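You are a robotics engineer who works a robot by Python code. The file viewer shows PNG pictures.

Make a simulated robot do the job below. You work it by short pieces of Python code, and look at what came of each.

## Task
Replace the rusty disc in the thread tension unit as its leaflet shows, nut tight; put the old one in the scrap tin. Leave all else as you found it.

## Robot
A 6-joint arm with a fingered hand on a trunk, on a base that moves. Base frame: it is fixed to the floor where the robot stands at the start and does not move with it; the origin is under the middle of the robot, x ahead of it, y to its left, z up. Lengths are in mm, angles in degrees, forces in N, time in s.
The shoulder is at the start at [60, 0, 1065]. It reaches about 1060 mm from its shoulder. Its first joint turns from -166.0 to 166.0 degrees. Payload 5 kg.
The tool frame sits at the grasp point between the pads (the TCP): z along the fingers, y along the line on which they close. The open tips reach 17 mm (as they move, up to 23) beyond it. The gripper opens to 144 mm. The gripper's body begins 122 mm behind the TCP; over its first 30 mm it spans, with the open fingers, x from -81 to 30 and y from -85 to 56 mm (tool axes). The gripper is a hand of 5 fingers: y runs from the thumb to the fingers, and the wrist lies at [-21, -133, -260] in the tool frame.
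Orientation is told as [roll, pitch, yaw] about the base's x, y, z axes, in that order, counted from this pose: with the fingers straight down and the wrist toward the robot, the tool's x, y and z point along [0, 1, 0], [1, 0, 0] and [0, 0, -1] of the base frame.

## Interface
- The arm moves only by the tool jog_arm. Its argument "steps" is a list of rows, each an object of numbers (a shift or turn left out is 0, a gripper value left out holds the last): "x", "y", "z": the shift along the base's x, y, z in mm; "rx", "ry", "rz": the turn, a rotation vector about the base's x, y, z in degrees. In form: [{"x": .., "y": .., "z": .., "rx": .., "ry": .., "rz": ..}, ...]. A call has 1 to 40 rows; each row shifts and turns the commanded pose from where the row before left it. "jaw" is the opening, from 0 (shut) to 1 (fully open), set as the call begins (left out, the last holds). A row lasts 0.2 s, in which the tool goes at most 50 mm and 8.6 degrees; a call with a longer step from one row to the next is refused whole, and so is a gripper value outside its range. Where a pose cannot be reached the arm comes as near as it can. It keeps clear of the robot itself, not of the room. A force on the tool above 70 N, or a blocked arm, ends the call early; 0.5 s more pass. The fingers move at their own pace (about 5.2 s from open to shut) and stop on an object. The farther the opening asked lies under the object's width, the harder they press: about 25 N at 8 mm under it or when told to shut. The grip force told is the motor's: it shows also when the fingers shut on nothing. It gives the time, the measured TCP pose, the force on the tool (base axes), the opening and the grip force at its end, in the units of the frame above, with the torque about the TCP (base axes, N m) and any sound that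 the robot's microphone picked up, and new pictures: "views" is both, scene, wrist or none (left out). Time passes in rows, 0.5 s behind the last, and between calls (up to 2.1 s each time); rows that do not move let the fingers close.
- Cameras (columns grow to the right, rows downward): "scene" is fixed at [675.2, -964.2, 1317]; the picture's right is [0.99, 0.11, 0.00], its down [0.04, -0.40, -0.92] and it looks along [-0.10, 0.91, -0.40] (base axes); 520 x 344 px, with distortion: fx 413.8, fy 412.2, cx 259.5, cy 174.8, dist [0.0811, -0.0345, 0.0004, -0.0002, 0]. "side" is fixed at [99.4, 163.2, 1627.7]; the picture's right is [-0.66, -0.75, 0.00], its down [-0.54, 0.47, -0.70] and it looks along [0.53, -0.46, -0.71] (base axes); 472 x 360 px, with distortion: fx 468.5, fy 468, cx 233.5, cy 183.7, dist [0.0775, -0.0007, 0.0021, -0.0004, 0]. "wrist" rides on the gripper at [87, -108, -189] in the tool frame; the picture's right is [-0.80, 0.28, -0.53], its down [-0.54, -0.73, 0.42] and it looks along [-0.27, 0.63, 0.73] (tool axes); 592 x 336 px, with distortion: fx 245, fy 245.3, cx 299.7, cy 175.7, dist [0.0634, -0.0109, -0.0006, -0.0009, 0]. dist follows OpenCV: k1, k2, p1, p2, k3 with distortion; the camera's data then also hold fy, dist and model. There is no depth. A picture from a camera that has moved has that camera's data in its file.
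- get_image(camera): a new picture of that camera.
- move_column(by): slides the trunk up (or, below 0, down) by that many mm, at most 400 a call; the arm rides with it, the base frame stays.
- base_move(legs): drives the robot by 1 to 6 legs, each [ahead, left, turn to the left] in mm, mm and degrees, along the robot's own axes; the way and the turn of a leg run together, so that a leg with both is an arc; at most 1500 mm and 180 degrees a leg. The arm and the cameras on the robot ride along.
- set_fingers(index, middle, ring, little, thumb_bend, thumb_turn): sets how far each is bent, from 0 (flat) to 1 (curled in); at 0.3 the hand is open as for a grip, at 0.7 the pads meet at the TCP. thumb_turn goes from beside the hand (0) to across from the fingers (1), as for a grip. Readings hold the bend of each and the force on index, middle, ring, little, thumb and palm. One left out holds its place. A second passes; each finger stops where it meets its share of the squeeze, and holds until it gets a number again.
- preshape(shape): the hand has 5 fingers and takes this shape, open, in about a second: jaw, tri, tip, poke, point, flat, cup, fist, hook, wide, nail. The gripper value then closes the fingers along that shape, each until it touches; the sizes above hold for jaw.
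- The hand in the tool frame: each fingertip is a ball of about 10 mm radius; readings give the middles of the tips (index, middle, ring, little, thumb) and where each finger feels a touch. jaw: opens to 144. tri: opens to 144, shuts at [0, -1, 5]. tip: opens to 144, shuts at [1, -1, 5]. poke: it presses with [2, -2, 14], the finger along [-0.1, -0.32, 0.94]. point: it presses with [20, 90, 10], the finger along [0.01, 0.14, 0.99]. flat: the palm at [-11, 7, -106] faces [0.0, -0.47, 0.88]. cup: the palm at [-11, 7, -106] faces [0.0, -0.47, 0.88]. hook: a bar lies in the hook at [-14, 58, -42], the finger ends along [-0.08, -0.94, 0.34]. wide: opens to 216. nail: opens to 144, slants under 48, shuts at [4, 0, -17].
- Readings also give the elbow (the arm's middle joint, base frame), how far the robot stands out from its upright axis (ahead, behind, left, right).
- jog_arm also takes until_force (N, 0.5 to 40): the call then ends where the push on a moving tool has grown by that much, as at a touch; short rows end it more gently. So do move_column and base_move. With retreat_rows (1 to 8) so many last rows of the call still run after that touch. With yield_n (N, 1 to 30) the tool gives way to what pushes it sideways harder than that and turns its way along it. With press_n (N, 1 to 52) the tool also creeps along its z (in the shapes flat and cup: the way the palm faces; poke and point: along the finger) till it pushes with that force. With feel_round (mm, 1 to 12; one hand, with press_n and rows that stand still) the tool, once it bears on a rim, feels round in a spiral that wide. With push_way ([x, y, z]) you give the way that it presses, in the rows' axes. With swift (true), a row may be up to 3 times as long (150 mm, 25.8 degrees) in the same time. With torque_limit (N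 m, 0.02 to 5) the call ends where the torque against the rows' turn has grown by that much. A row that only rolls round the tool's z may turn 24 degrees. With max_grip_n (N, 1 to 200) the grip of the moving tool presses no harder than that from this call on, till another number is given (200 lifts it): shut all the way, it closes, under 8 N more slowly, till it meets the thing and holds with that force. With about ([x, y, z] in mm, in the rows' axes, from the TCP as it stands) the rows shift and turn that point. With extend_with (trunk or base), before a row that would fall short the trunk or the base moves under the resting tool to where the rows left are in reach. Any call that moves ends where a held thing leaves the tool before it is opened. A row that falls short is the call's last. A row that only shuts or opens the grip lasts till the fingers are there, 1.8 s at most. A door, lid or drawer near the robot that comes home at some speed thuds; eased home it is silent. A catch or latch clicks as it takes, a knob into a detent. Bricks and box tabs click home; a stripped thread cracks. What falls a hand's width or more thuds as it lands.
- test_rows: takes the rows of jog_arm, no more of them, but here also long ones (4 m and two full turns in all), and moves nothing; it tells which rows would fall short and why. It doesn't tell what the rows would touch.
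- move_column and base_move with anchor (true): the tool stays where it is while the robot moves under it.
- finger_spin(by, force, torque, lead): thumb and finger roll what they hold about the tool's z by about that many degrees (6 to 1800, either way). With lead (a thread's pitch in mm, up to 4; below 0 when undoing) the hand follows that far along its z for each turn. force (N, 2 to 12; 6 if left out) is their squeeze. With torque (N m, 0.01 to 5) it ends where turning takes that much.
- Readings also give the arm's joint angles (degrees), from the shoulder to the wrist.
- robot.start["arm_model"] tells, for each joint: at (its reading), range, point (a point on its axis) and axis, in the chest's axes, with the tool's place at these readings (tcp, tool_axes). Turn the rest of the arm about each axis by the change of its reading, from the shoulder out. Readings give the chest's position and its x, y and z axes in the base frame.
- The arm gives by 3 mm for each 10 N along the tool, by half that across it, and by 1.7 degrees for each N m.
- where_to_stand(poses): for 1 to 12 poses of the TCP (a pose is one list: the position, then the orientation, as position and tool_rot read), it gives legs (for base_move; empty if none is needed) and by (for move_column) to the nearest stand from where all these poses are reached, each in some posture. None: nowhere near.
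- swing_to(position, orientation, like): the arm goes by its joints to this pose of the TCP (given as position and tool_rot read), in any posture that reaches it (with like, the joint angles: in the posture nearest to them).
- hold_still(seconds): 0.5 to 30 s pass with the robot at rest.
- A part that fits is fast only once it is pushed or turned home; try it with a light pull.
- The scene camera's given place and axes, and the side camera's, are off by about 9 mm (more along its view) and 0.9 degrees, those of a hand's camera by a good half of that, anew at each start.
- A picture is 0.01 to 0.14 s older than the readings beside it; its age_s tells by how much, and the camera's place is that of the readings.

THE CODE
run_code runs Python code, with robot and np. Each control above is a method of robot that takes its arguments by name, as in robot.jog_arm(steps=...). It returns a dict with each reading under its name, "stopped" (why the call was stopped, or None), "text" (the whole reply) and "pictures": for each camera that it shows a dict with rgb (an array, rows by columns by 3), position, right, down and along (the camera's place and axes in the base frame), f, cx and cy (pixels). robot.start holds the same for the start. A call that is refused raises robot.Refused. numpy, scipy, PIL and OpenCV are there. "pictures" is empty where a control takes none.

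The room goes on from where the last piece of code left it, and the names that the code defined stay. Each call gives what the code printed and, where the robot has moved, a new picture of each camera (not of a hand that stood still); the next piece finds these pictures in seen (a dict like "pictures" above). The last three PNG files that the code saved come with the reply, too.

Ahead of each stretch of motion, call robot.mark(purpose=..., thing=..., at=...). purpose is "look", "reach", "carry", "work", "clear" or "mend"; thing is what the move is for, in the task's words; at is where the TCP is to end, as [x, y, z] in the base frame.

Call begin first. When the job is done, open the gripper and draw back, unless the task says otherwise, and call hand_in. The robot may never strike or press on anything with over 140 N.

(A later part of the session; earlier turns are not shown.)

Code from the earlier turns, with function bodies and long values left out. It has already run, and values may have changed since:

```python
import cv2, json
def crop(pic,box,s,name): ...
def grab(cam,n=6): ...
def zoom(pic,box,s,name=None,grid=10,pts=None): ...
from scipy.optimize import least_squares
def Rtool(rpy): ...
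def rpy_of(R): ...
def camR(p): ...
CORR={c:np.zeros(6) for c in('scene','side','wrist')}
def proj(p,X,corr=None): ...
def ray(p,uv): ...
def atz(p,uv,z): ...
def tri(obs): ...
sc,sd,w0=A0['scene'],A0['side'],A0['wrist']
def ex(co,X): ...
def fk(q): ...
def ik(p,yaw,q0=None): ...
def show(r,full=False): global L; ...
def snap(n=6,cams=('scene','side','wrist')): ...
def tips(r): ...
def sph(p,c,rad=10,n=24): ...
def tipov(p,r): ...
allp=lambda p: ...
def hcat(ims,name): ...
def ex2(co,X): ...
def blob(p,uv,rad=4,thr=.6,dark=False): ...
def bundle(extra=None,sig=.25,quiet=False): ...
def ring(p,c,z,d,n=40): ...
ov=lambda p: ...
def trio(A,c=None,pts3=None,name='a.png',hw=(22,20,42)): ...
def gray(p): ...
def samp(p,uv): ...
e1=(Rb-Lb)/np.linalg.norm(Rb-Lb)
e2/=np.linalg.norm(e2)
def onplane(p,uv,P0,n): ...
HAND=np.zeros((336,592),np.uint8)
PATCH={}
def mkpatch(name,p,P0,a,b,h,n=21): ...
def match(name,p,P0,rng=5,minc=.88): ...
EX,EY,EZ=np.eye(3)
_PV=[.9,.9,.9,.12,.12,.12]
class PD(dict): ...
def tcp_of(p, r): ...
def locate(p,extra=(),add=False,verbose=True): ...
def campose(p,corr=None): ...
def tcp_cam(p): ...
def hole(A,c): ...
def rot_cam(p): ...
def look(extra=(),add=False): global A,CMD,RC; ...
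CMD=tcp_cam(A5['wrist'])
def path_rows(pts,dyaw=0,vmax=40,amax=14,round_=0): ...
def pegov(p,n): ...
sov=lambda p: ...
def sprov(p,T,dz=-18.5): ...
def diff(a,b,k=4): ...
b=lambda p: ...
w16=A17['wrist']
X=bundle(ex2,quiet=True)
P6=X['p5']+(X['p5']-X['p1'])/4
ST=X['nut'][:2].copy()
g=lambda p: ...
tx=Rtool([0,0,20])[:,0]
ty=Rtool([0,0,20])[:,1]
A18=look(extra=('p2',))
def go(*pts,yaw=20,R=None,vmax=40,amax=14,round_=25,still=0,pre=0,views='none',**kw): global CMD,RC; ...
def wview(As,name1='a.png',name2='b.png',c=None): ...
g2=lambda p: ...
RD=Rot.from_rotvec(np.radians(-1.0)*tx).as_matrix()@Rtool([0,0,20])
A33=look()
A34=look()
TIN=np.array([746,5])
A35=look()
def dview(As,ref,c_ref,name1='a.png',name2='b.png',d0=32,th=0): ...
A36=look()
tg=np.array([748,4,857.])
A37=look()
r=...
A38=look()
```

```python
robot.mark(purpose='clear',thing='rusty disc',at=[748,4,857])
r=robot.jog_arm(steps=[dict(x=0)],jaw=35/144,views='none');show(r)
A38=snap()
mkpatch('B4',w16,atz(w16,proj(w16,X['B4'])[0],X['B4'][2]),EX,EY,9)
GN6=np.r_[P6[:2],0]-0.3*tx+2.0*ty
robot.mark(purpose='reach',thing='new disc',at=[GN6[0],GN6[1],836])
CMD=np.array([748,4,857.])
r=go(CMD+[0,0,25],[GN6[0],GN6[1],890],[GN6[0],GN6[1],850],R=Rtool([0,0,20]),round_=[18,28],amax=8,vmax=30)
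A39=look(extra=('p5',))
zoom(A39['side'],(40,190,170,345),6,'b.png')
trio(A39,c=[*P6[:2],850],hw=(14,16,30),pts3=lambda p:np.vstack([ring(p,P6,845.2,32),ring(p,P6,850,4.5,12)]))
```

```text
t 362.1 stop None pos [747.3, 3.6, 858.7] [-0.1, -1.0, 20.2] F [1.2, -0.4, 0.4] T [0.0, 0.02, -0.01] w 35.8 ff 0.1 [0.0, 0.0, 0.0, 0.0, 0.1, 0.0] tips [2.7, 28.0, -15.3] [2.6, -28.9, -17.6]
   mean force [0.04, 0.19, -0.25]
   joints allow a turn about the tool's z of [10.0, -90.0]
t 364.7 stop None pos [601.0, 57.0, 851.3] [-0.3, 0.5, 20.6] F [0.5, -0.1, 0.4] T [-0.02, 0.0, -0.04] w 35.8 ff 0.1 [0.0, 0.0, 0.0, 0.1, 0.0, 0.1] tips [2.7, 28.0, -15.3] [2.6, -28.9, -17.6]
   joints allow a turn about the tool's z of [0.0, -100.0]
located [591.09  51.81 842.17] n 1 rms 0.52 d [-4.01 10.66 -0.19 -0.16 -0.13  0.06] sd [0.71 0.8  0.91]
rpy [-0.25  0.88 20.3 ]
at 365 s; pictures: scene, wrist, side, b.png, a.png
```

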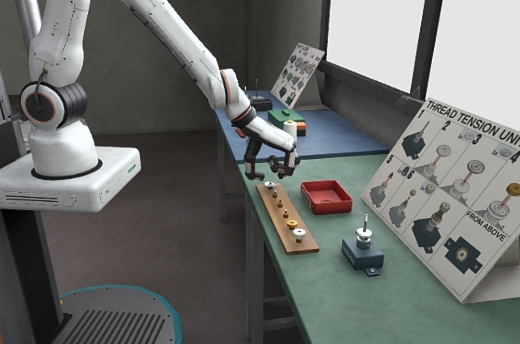

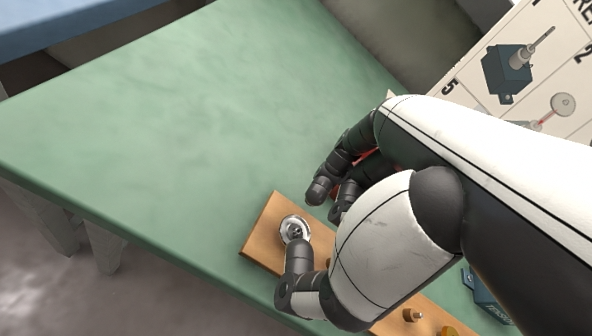

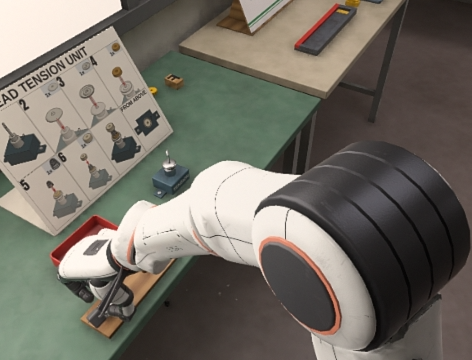

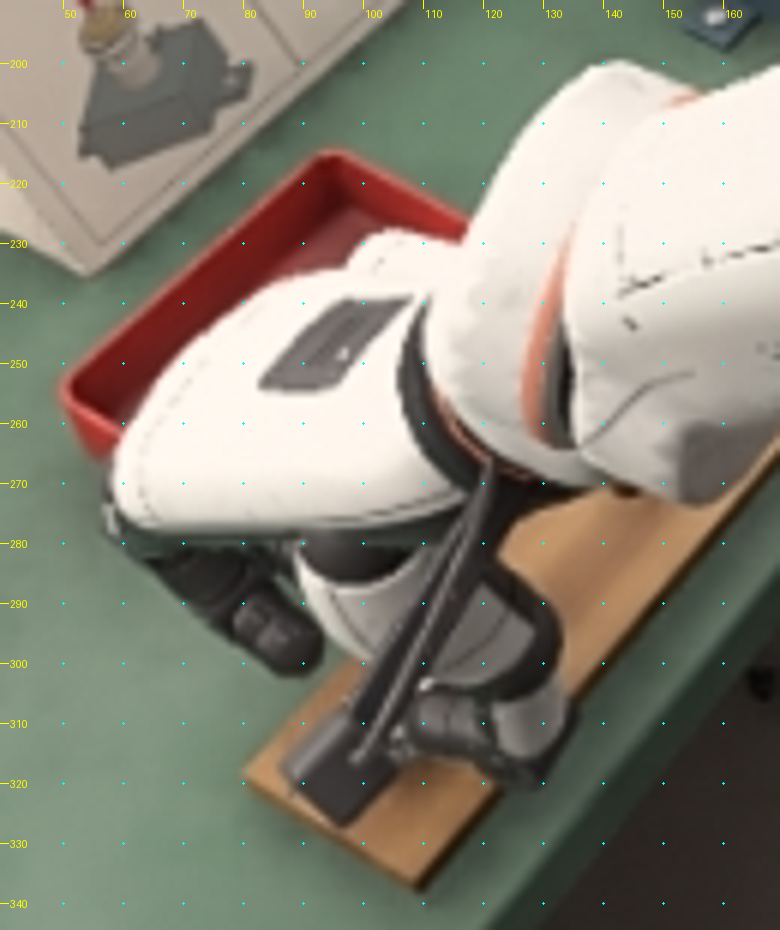

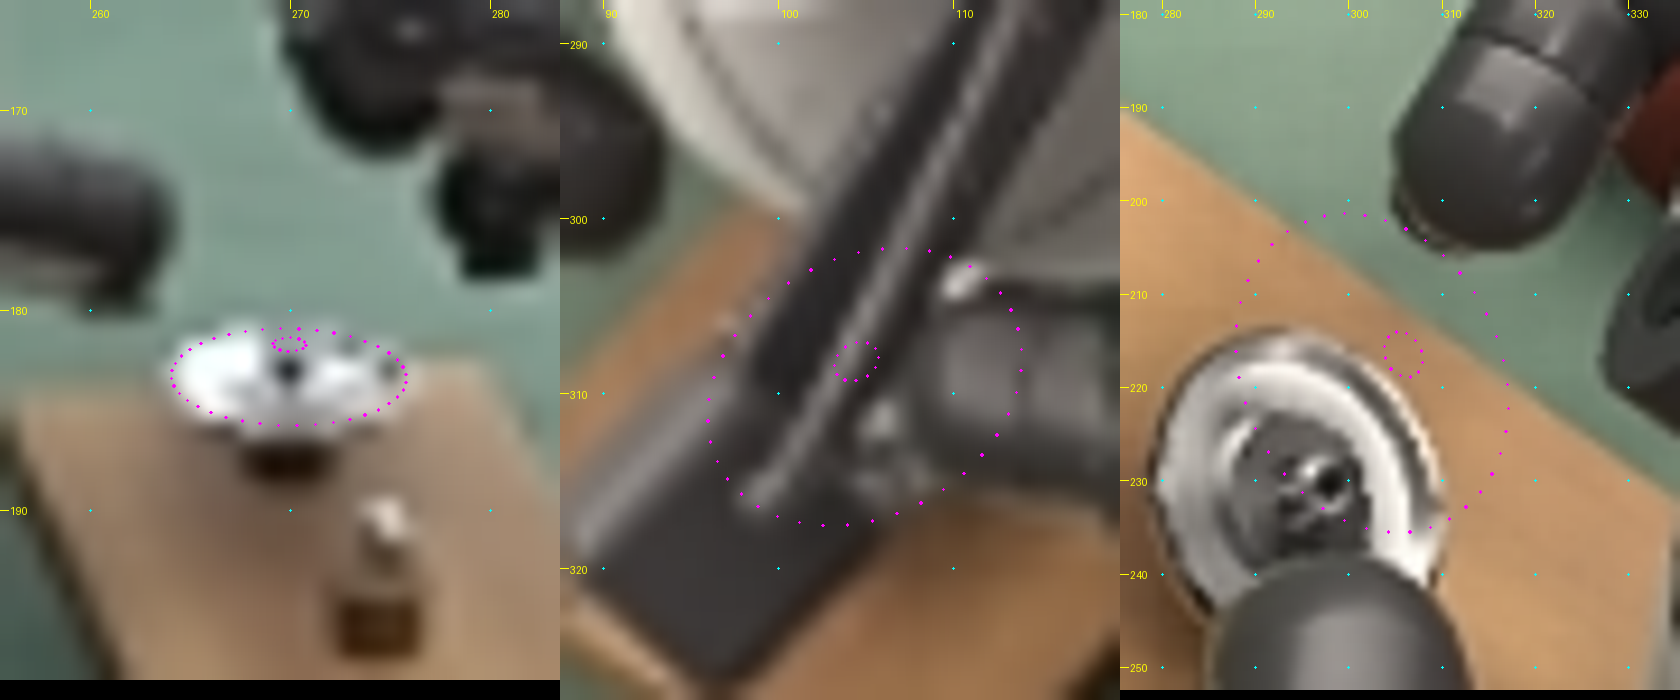

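```python
LP=np.array([X[n] for n in X if n[0]=='L']);Lc=LP.mean(0);nL=np.linalg.svd(LP-Lc)[2][2];print((LP-Lc)@nL)
m=np.zeros((336,592),np.uint8);cv2.fillPoly(m,[np.array([(240,90),(290,10),(400,10),(400,80),(330,90)])],255)
for i,c in enumerate(cv2.goodFeaturesToTrack(gray(w16).astype(np.float32),8,.02,20,mask=m,blockSize=7)[:,0]):
    n='LM%d'%i;X[n]=onplane(w16,c,Lc,nL);mkpatch(n,w16,X[n],e1,e2,12)
def locate(p,extra=(),add=False,verbose=True,man=()):
    p.pop('id',None);p.pop('own',None);ob=[(n,np.array(uv,float),.3) for n,uv in man]
    for n in PATCH:
        uv=match(n,p,X[n],rng=4)
        if uv is not None: ob.append((n,uv,.15 if n[0]=='L' else .2))
    for n in extra:
        uv=proj(p,X[n])[0]
        if 8<uv[0]<584 and 8<uv[1]<329 and not HAND[int(uv[1]),int(uv[0])]: ob.append((n,blob(p,uv,6),.25))
    if not ob:
        T=tcp_cam(p);print('no landmarks',T);return T
    P_=np.array([X[o[0]] for o in ob]);UV=np.array([o[1] for o in ob]);sg=np.array([o[2] for o in ob])[:,None]
    p['id']='tmp'
    def f(d): return np.r_[d/_PV,((proj(p,P_,{'wrist':CORR['wrist'],'tmp':d})-UV)/sg).ravel()]
    s=least_squares(f,np.zeros(6),loss='soft_l1',f_scale=2);d=s.x
    p['own']=d;p.pop('id');p['ob']=ob
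    T=tcp_cam(p)
    if verbose: print('located',T,'n',len(ob),'rms',np.sqrt((s.fun[6:]**2).mean()).round(2),'d',d,'sd',np.sqrt(np.diag(np.linalg.inv(s.jac.T@s.jac)))[:3])
    return T
X['p6']=P6
w=A39['wrist'];locate(w)
zoom(w,(230,180,330,270),12,'a.png',pts=np.vstack([proj(w,[X['B3'],X['B4']]),ring(w,P6,845.2,32),ring(w,P6,850,4.5,12)]))
hcat([zoom(A38['wrist'],(190,140,350,310),5),zoom(w,(390,295,440,335),12,pts=proj(w,X['p3']))],'b.png')
```

```text
[-0.01  0.   -0.    0.17 -0.03 -0.03 -0.11 -0.08 -0.11  0.03 -0.05 -0.01  0.05  0.19]
located [600.59  56.92 850.21] n 3 rms 0.58 d [ 1.36 -0.35 -0.12  0.07  0.07 -0.02] sd [0.8  0.7  0.76]
at 365 s; pictures: a.png, b.png
```

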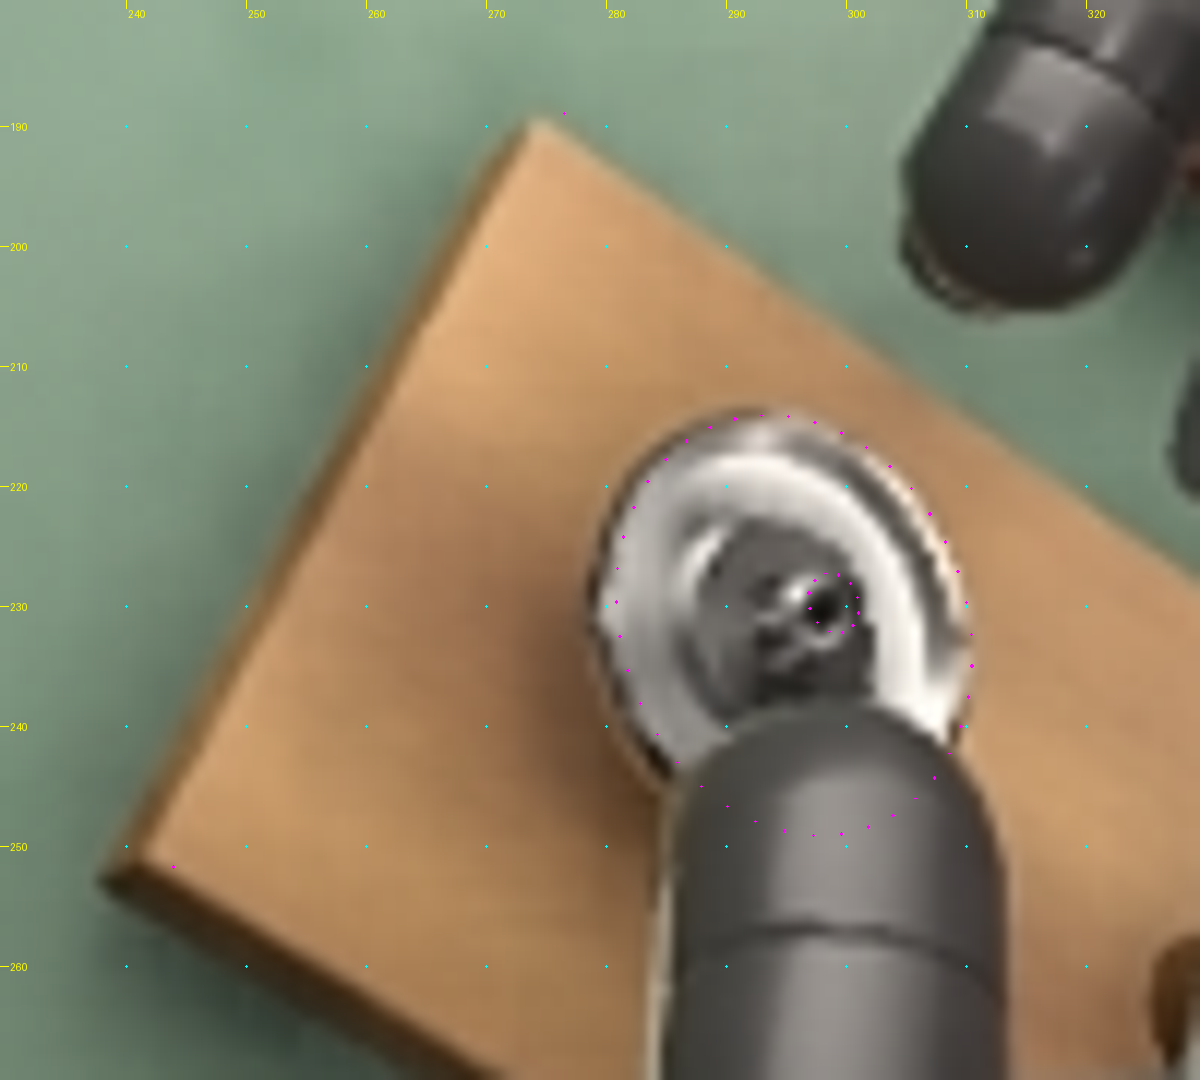

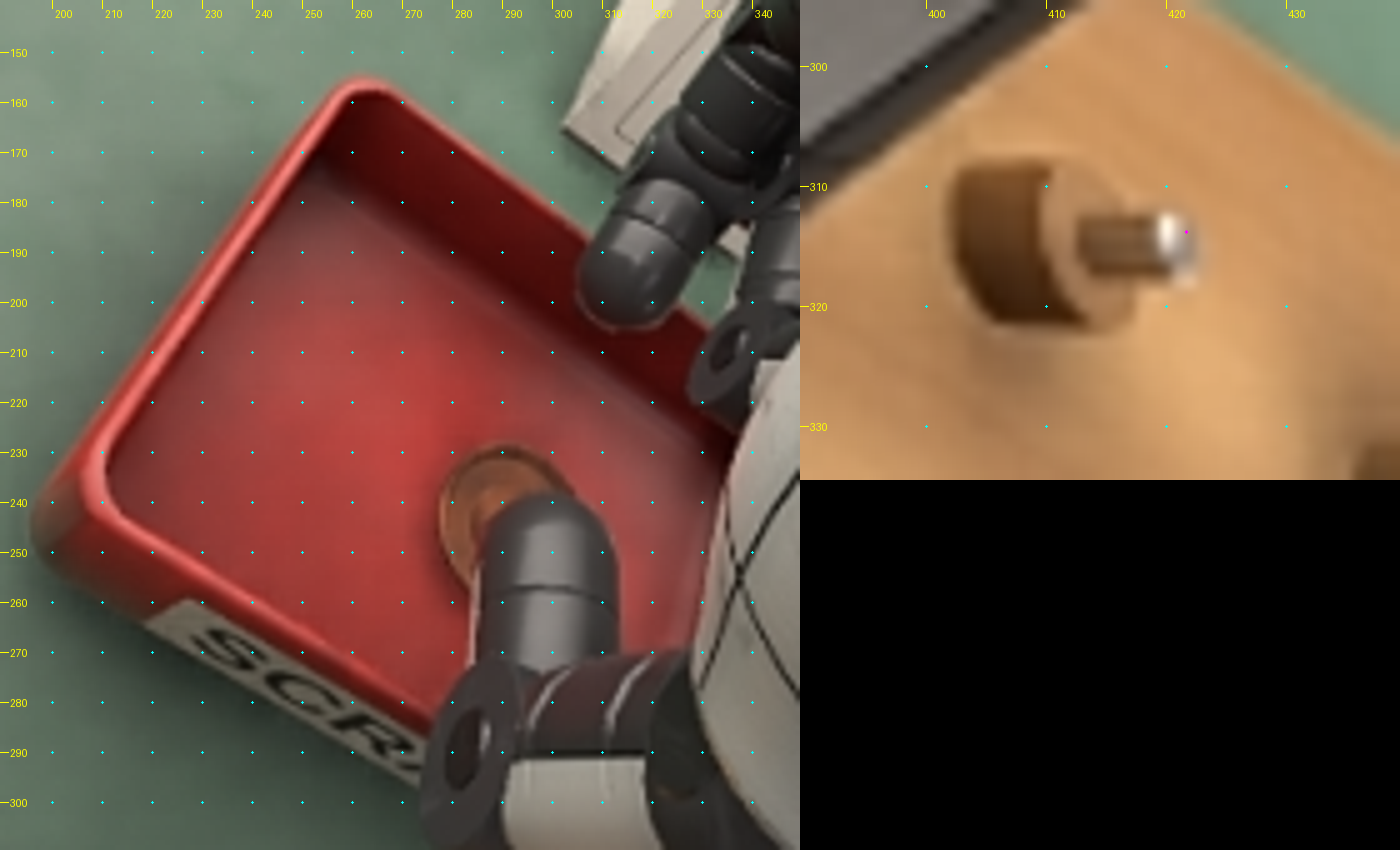

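```python
CMD=locate(w,man=[('B4',(274.3,189.0)),('B3',(241.0,251.0)),('p6',(297.9,230.2)),('p3',(421,315.2))]);RC=rot_cam(w);A39['T']=CMD.copy();A39['R']=RC;print(rpy_of(RC))
print([(n,np.round(proj(w,X[n])[0]-uv,1)) for n,uv,s in w['ob']])
for n,uv in(('B3',(241.0,251.0)),('B4',(274.3,189.0))):
    X[n]=atz(w,uv,831.25);mkpatch(n,w,X[n],EX,EY,7)
HAND[:]=0;cv2.fillPoly(HAND,[np.array([(292,205),(300,180),(325,140),(372,95),(420,85),(592,135),(592,336),(300,336),(270,305),(268,255),(276,215)])],1)
def tipov2(p,A_,t=((3.0,28.1,-15.8),(2.9,-29,-18.1))): return np.vstack([sph(p,A_['T']+A_['R']@np.array(q),rad) for q,rad in zip(t,(8.7,10.2))])
hcat([zoom(b(A33['scene']),(342,212,388,238),18,pts=np.vstack([tipov2(sc,A33),ring(sc,ST,891,32)])),zoom(b(A39['scene']),(250,166,288,190),22,pts=np.vstack([tipov2(sc,A39),ring(sc,P6,845.2,32)]))],'a.png')
zoom(w,(270,205,320,255),16,'b.png',pts=np.vstack([ring(w,P6,845.2,32),ring(w,P6,850,4.5,12)]))
```

```text
located [602.62  55.64 849.7 ] n 7 rms 1.37 d [ 2.97  0.2   1.6   0.16  0.06 -0.11] sd [0.4  0.41 0.46]
[-0.41  0.56 20.52]
[('B4', array([ 0.5, -0.1])), ('B3', array([0.4, 1.1])), ('p6', array([-0.7, -0.2])), ('p3', array([-0.1, -0.3])), ('LM4', array([0., 0.])), ('LM6', array([ 0. , -0.1])), ('LM7', array([-0. ,  0.1]))]
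at 365 s; pictures: a.png, b.png
```

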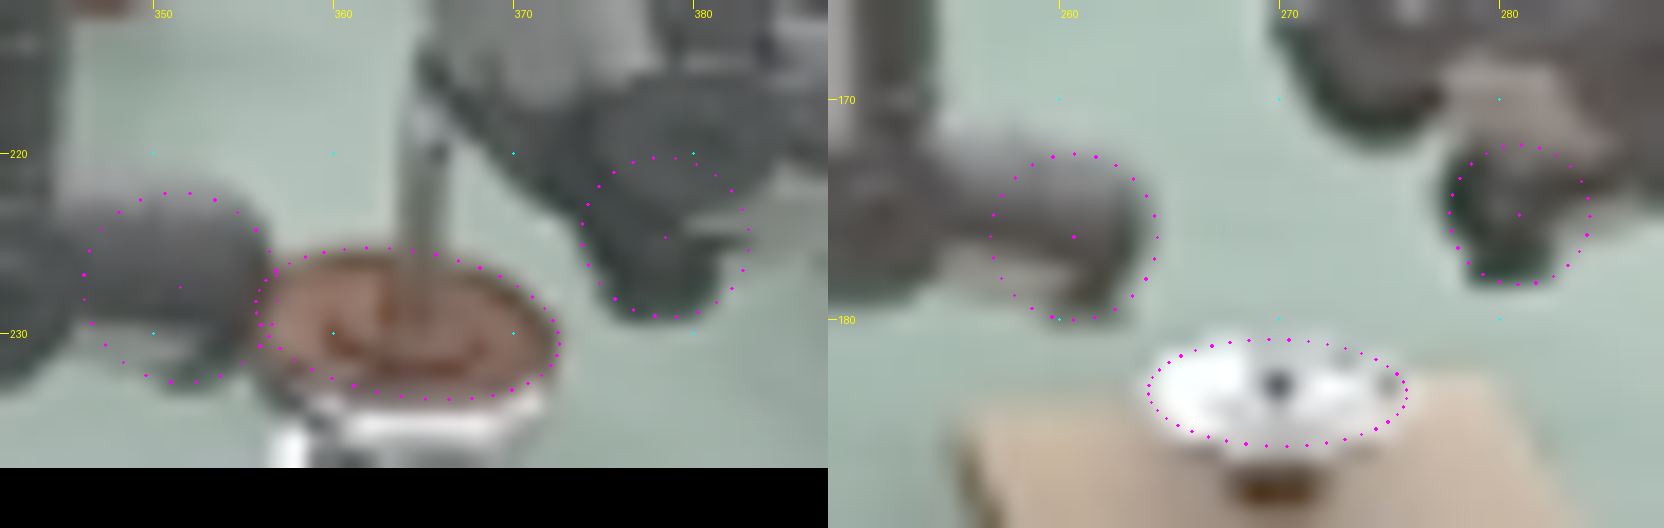

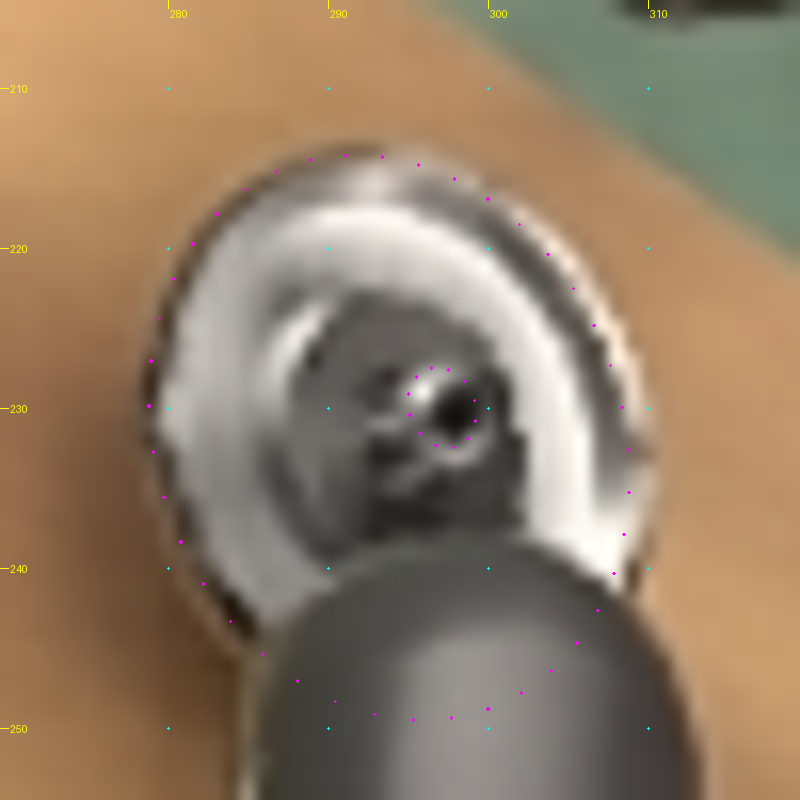

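```python
CMD=CMD+[-.5,.3,.2]
r=go([GN6[0],GN6[1],836.0],R=RD,amax=2,vmax=4,until_force=3)
A40=look()
hcat([zoom(b(A40['scene']),(250,170,288,194),22,pts=np.vstack([tipov2(sc,A40),ring(sc,P6,845.4,32)])),zoom(A40['wrist'],(278,195,330,250),12,pts=np.vstack([ring(A40['wrist'],P6,845.4,32)]))],'a.png')
```

```text
t 366.6 stop None pos [599.4, 57.0, 836.0] [0.1, -1.3, 20.0] F [-0.8, 0.6, -0.2] T [0.01, 0.01, 0.01] w 35.8 ff 0.0 [0.0, 0.1, 0.0, 0.1, 0.0, 0.1] tips [2.7, 28.0, -15.3] [2.6, -28.9, -17.6]
   joints allow a turn about the tool's z of [10.0, -100.0]
located [601.82  55.49 835.7 ] n 7 rms 0.44 d [ 1.88  0.    0.16  0.01  0.1  -0.11] sd [0.36 0.41 0.49]
rpy [ 0.06 -1.36 19.94]
at 367 s; pictures: scene, wrist, side, a.png
```

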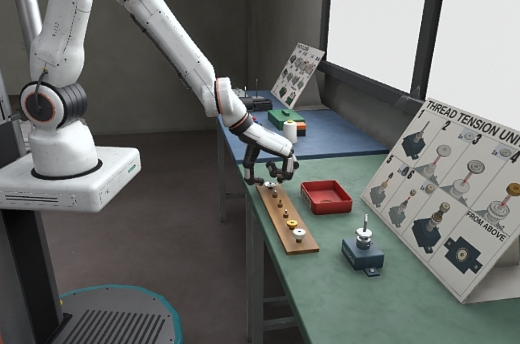

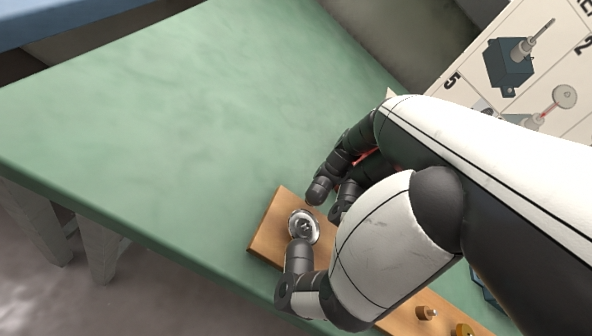

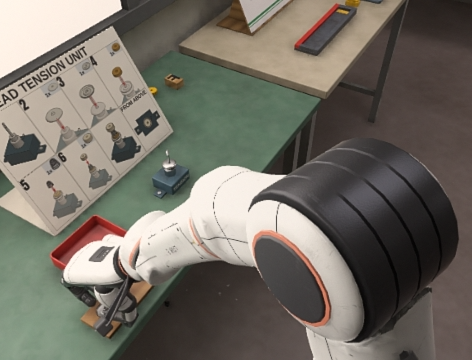

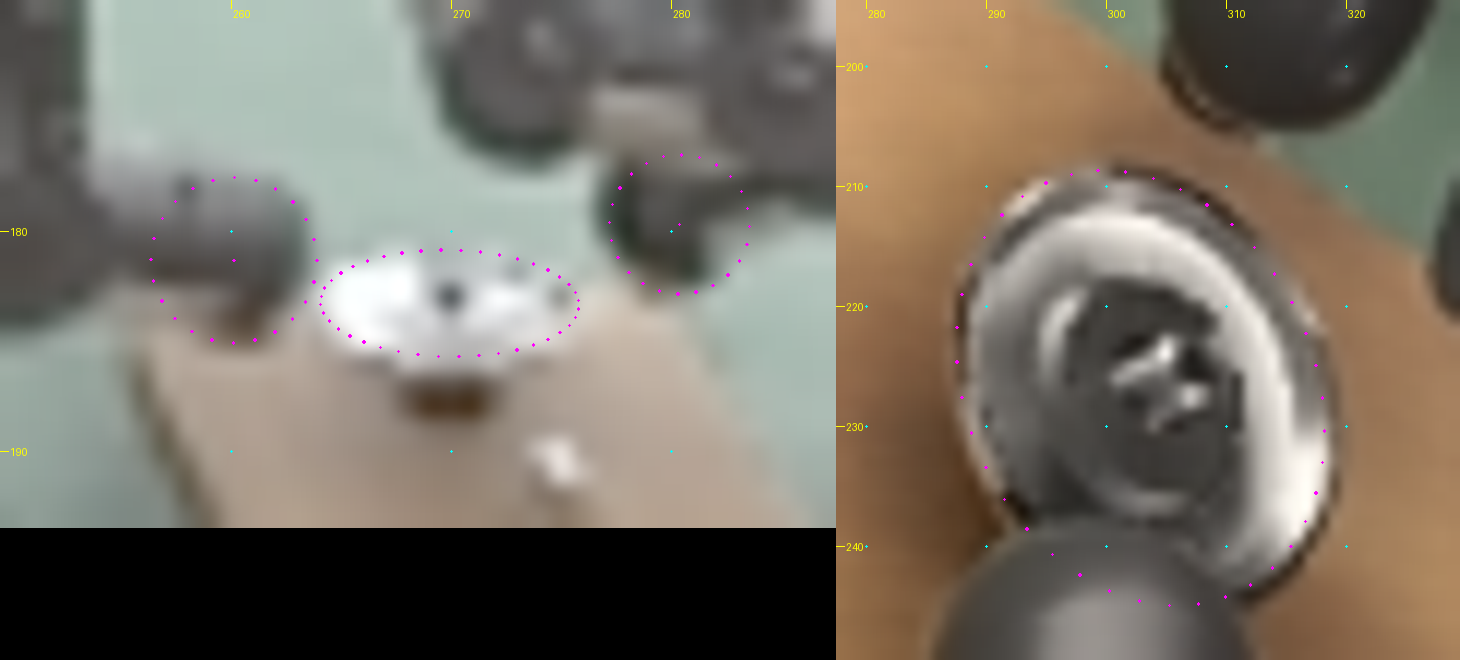

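```python
r=robot.jog_arm(steps=[dict(x=0)]*3,jaw=0,max_grip_n=7,views='none');show(r)
A41=look()
hcat([zoom(b(A41['scene']),(250,170,288,194),22,pts=np.vstack([ring(sc,P6,845.4,32)])),zoom(A41['wrist'],(278,195,330,250),12,pts=np.vstack([ring(A41['wrist'],P6,845.4,32)]))],'a.png')
```

```text
t 368.3 stop None pos [599.4, 57.0, 836.1] [0.1, -1.3, 20.0] F [-0.1, -0.2, 0.3] T [0.01, -0.02, 0.01] w 23.1 ff 6.7 [6.0, 0.0, 0.0, 0.1, 5.9, 0.0] tips [4.1, 20.5, -14.8] [2.9, -25.3, -18.0]
   mean force [0.15, -0.03, -0.05]
   touch [[-1.5, 13.7, -6.5], None, None, None, [-1.6, -18.0, -7.0]]
   joints allow a turn about the tool's z of [10.0, -100.0]
located [601.81  55.58 835.79] n 7 rms 0.4 d [ 1.96 -0.03  0.09  0.01  0.1  -0.1 ] sd [0.36 0.41 0.49]
rpy [ 0.06 -1.35 19.94]
at 368 s; pictures: scene, wrist, side, a.png
```

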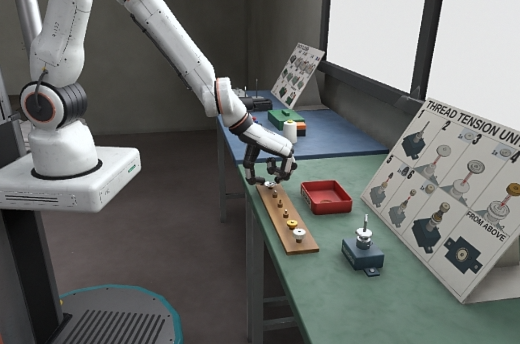

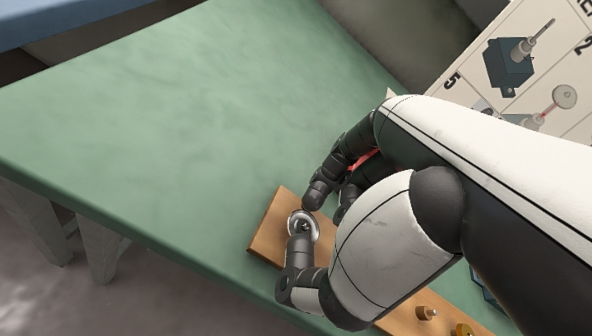

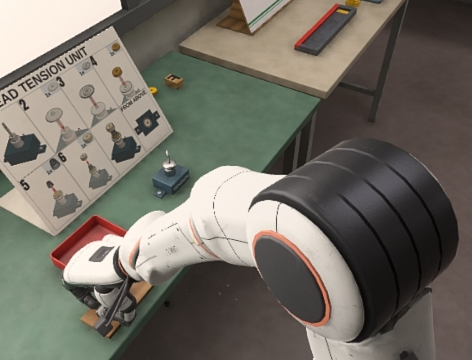

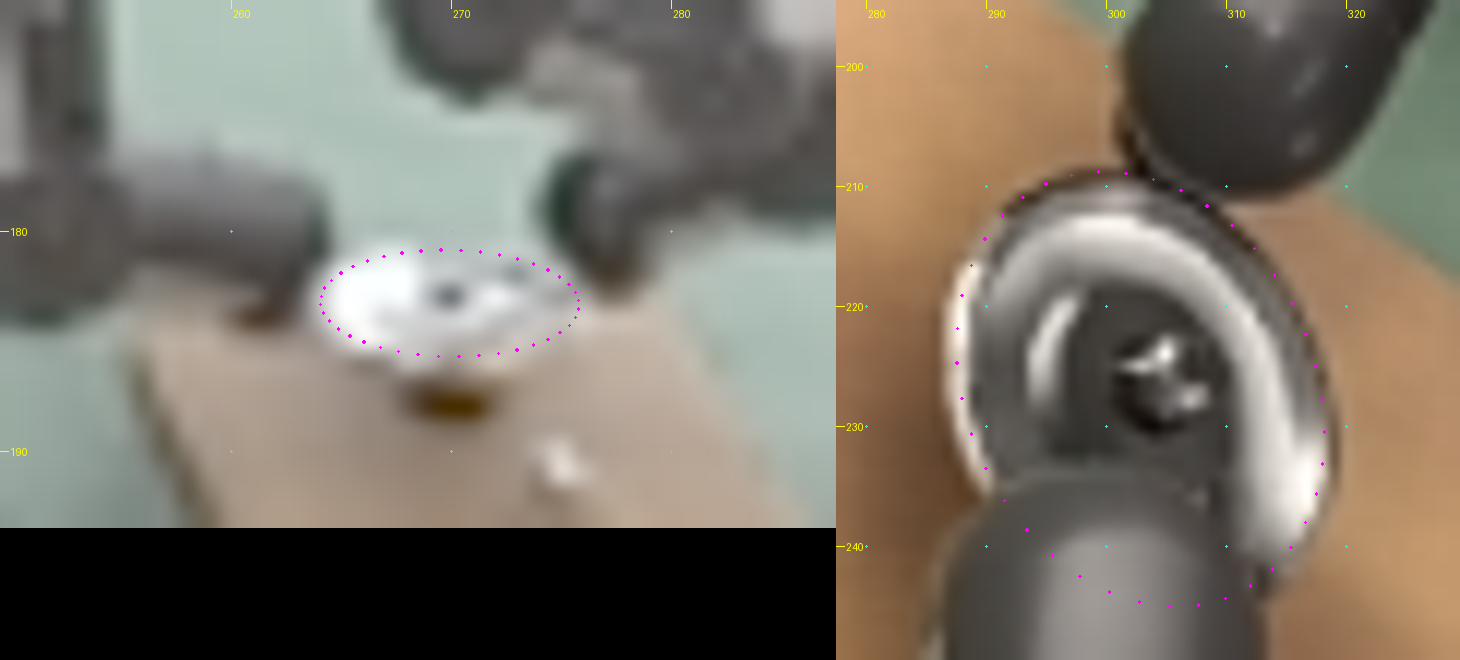

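```python
robot.mark(purpose='carry',thing='new disc',at=[ST[0]+2,ST[1],882])
r=go(CMD+[0,0,12],yaw=None,amax=1.5,vmax=4)
A42=look()
dview([A41,A42],A41,[*P6[:2],845.4])
```

```text
t 369.9 stop None pos [598.7, 56.2, 849.7] [0.1, -1.3, 20.0] F [0.3, -1.0, -0.4] T [0.01, 0.01, 0.02] w 23.0 ff 7.0 [6.0, 0.1, 0.0, 0.0, 6.1, 0.0] tips [4.1, 20.5, -14.8] [2.9, -25.3, -18.0]
   touch [[-1.4, 13.6, -7.7], None, None, None, [-1.4, -18.9, -7.7]]
   joints allow a turn about the tool's z of [10.0, -100.0]
located [601.33  55.87 848.63] n 3 rms 0.31 d [ 1.48  0.58  1.48 -0.06  0.01 -0.07] sd [0.45 0.49 0.54]
rpy [ 0.03 -1.25 19.9 ]
at 370 s; pictures: scene, wrist, side, a.png, b.png
```

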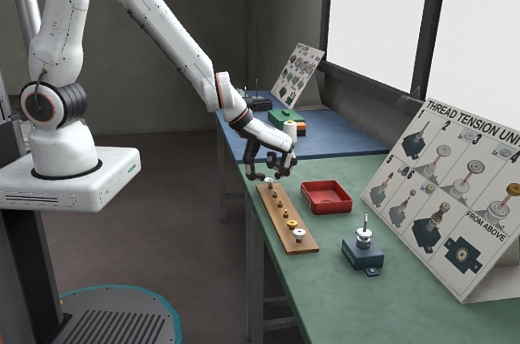

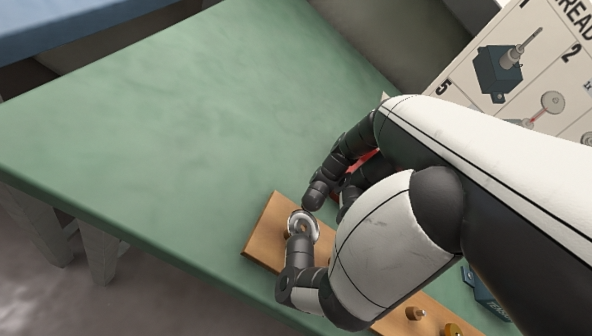

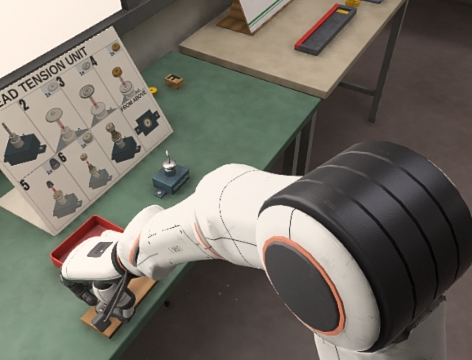

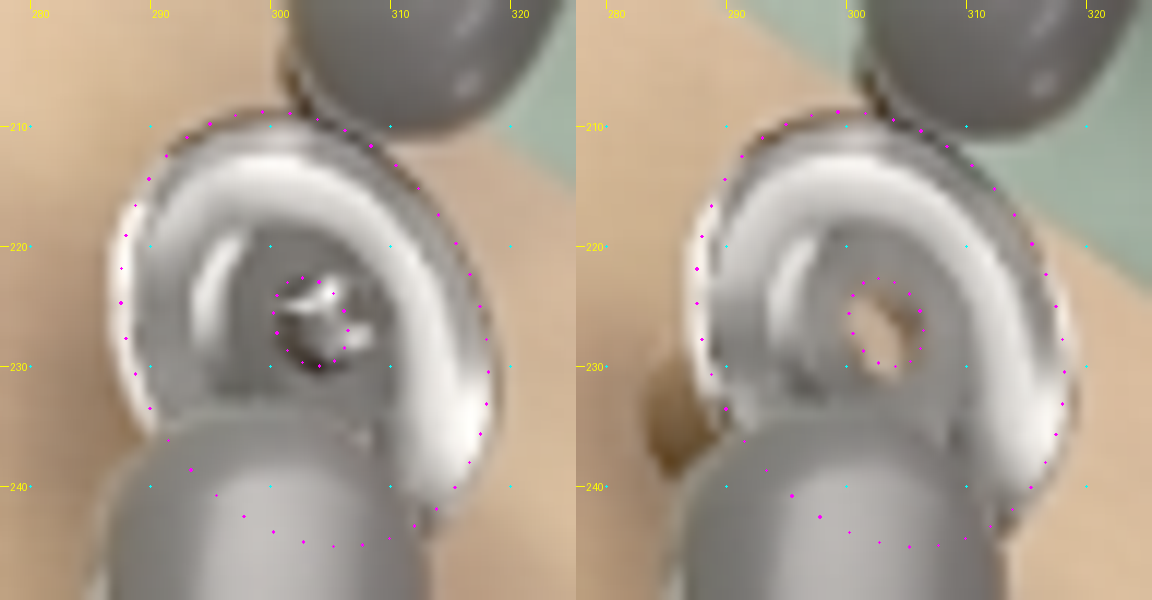

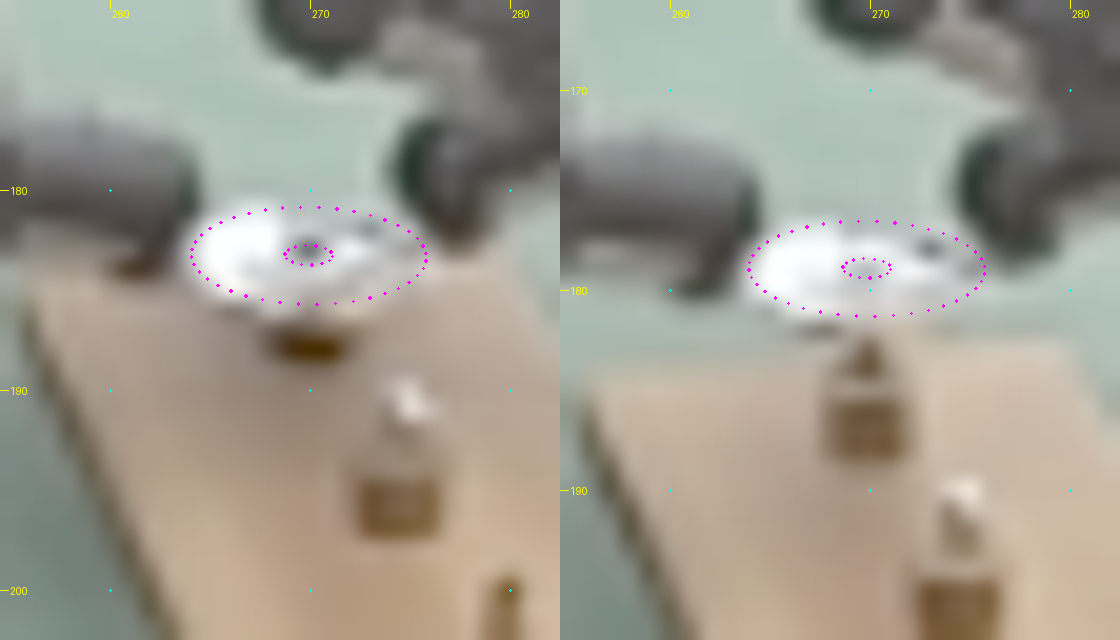

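```python
offD=np.r_[P6[:2],845.4]-A41['T'];print(offD)
tg=np.r_[ST-offD[:2],923.5]
r=go(CMD+[0,0,30],[tg[0]-70,tg[1]+100,938],[tg[0],tg[1],938],tg,yaw=None,round_=[22,40,12],amax=3,vmax=26)
A43=look()
def dov(A_,name='a.png'):
    c0=A_['T']+offD;print('disc',c0,'stud',ST)
    f=lambda p:np.vstack([ring(p,c0,c0[2],32),ring(p,c0,c0[2],7,14),ring(p,ST,925,5.5,10)])
    trio(A_,c=c0-[0,0,6],hw=(13,12,24),pts3=f,name=name)
dov(A43)
hcat([zoom(b(A36['wrist']),(250,215,300,262),14,pts=np.vstack([ring(A36['wrist'],ST,887.3,7,14),ring(A36['wrist'],ST,885.5,32)])),zoom(b(A18['wrist']),(255,220,295,258),18,pts=np.vstack([ring(A18['wrist'],ST,925,5.5,14)]))],'b.png')
```

```text
[-2.51  0.05  9.61]
t 375.4 stop None pos [811.3, -241.2, 923.7] [0.2, -1.3, 20.0] F [-0.7, 0.2, -0.9] T [0.04, -0.01, -0.01] w 23.0 ff 6.9 [6.0, 0.0, 0.1, 0.0, 6.0, 0.1] tips [4.1, 20.5, -14.8] [2.9, -25.3, -18.0]
   touch [[-2.4, 15.3, -6.8], None, None, None, [-1.6, -18.3, -7.5]]
   joints allow a turn about the tool's z of [120.0, -20.0]
located [ 811.6  -240.58  923.18] n 14 rms 0.29 d [ 0.24 -0.34 -0.11  0.03  0.09  0.01] sd [0.26 0.4  0.16]
rpy [ 0.21 -1.38 19.9 ]
disc [ 809.09 -240.53  932.79] stud [ 810.15 -240.5 ]
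at 375 s; pictures: scene, wrist, side, a.png, b.png
```

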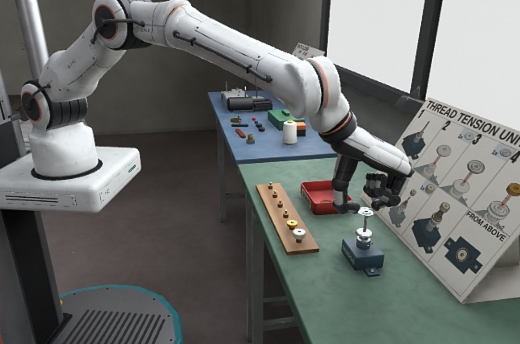

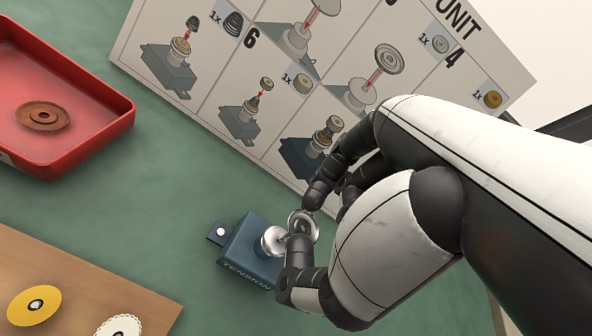

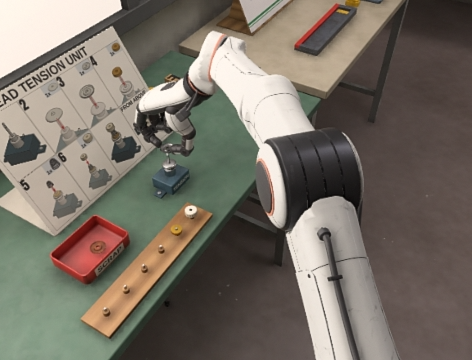

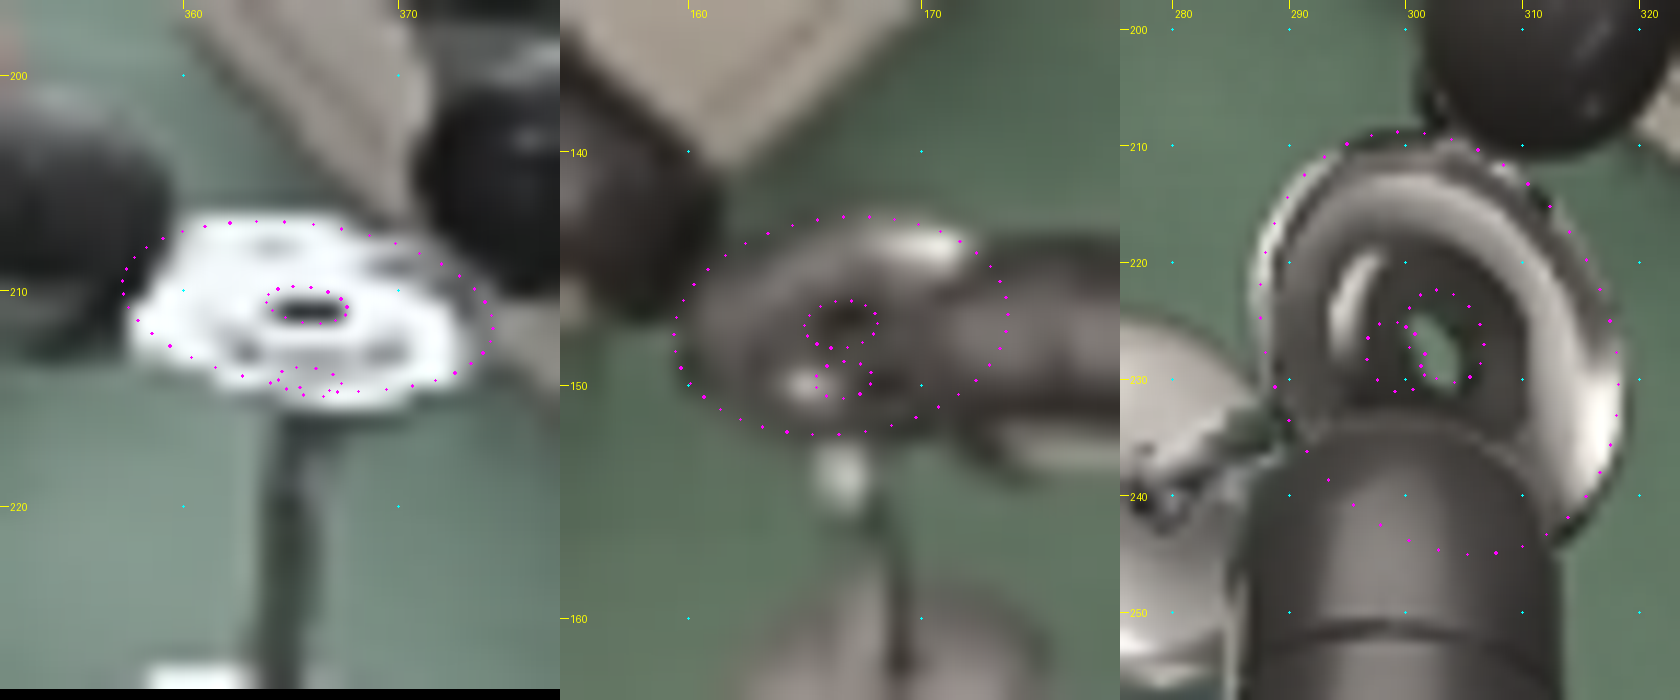

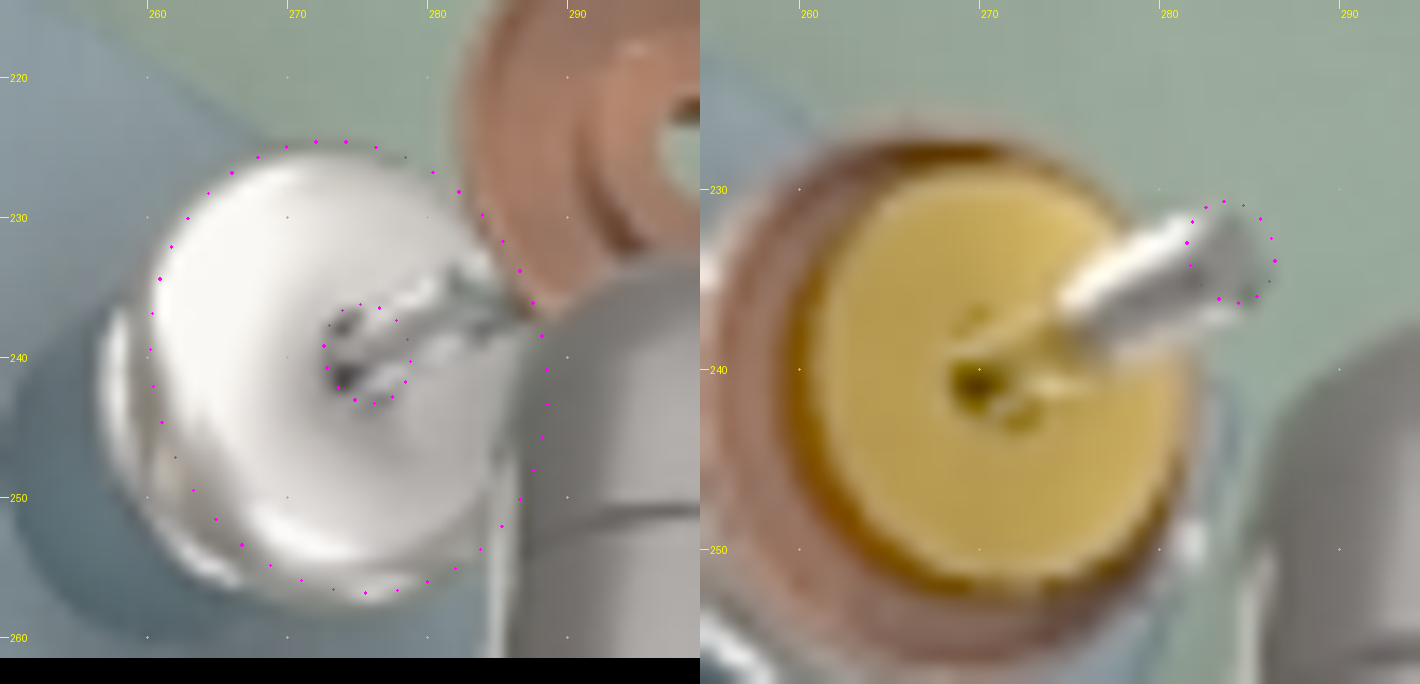

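```python
r=robot.jog_arm(steps=[dict(x=.95,y=-.05,z=-.5),dict(z=-.8)]+[dict(z=-1)]*9,until_force=1.6,views='none');show(r)
A44=look();dov(A44)
```

```text
t 378.0 stop None pos [813.6, -241.1, 913.6] [0.2, -1.3, 20.0] F [0.4, -0.9, 0.8] T [-0.01, 0.03, -0.01] w 23.0 ff 6.9 [6.0, 0.1, 0.0, 0.0, 6.0, 0.0] tips [4.1, 20.5, -14.8] [2.9, -25.3, -18.0]
   touch [[-2.5, 14.1, -7.3], None, None, None, [-1.9, -18.0, -6.5]]
   joints allow a turn about the tool's z of [30.0, -20.0]
located [ 812.56 -240.45  911.98] n 14 rms 0.25 d [ 0.18 -0.84  1.23  0.05  0.05  0.11] sd [0.24 0.4  0.17]
rpy [ 0.23 -1.38 19.93]
disc [ 810.05 -240.41  921.59] stud [ 810.15 -240.5 ]
at 378 s; pictures: scene, wrist, side, a.png
```

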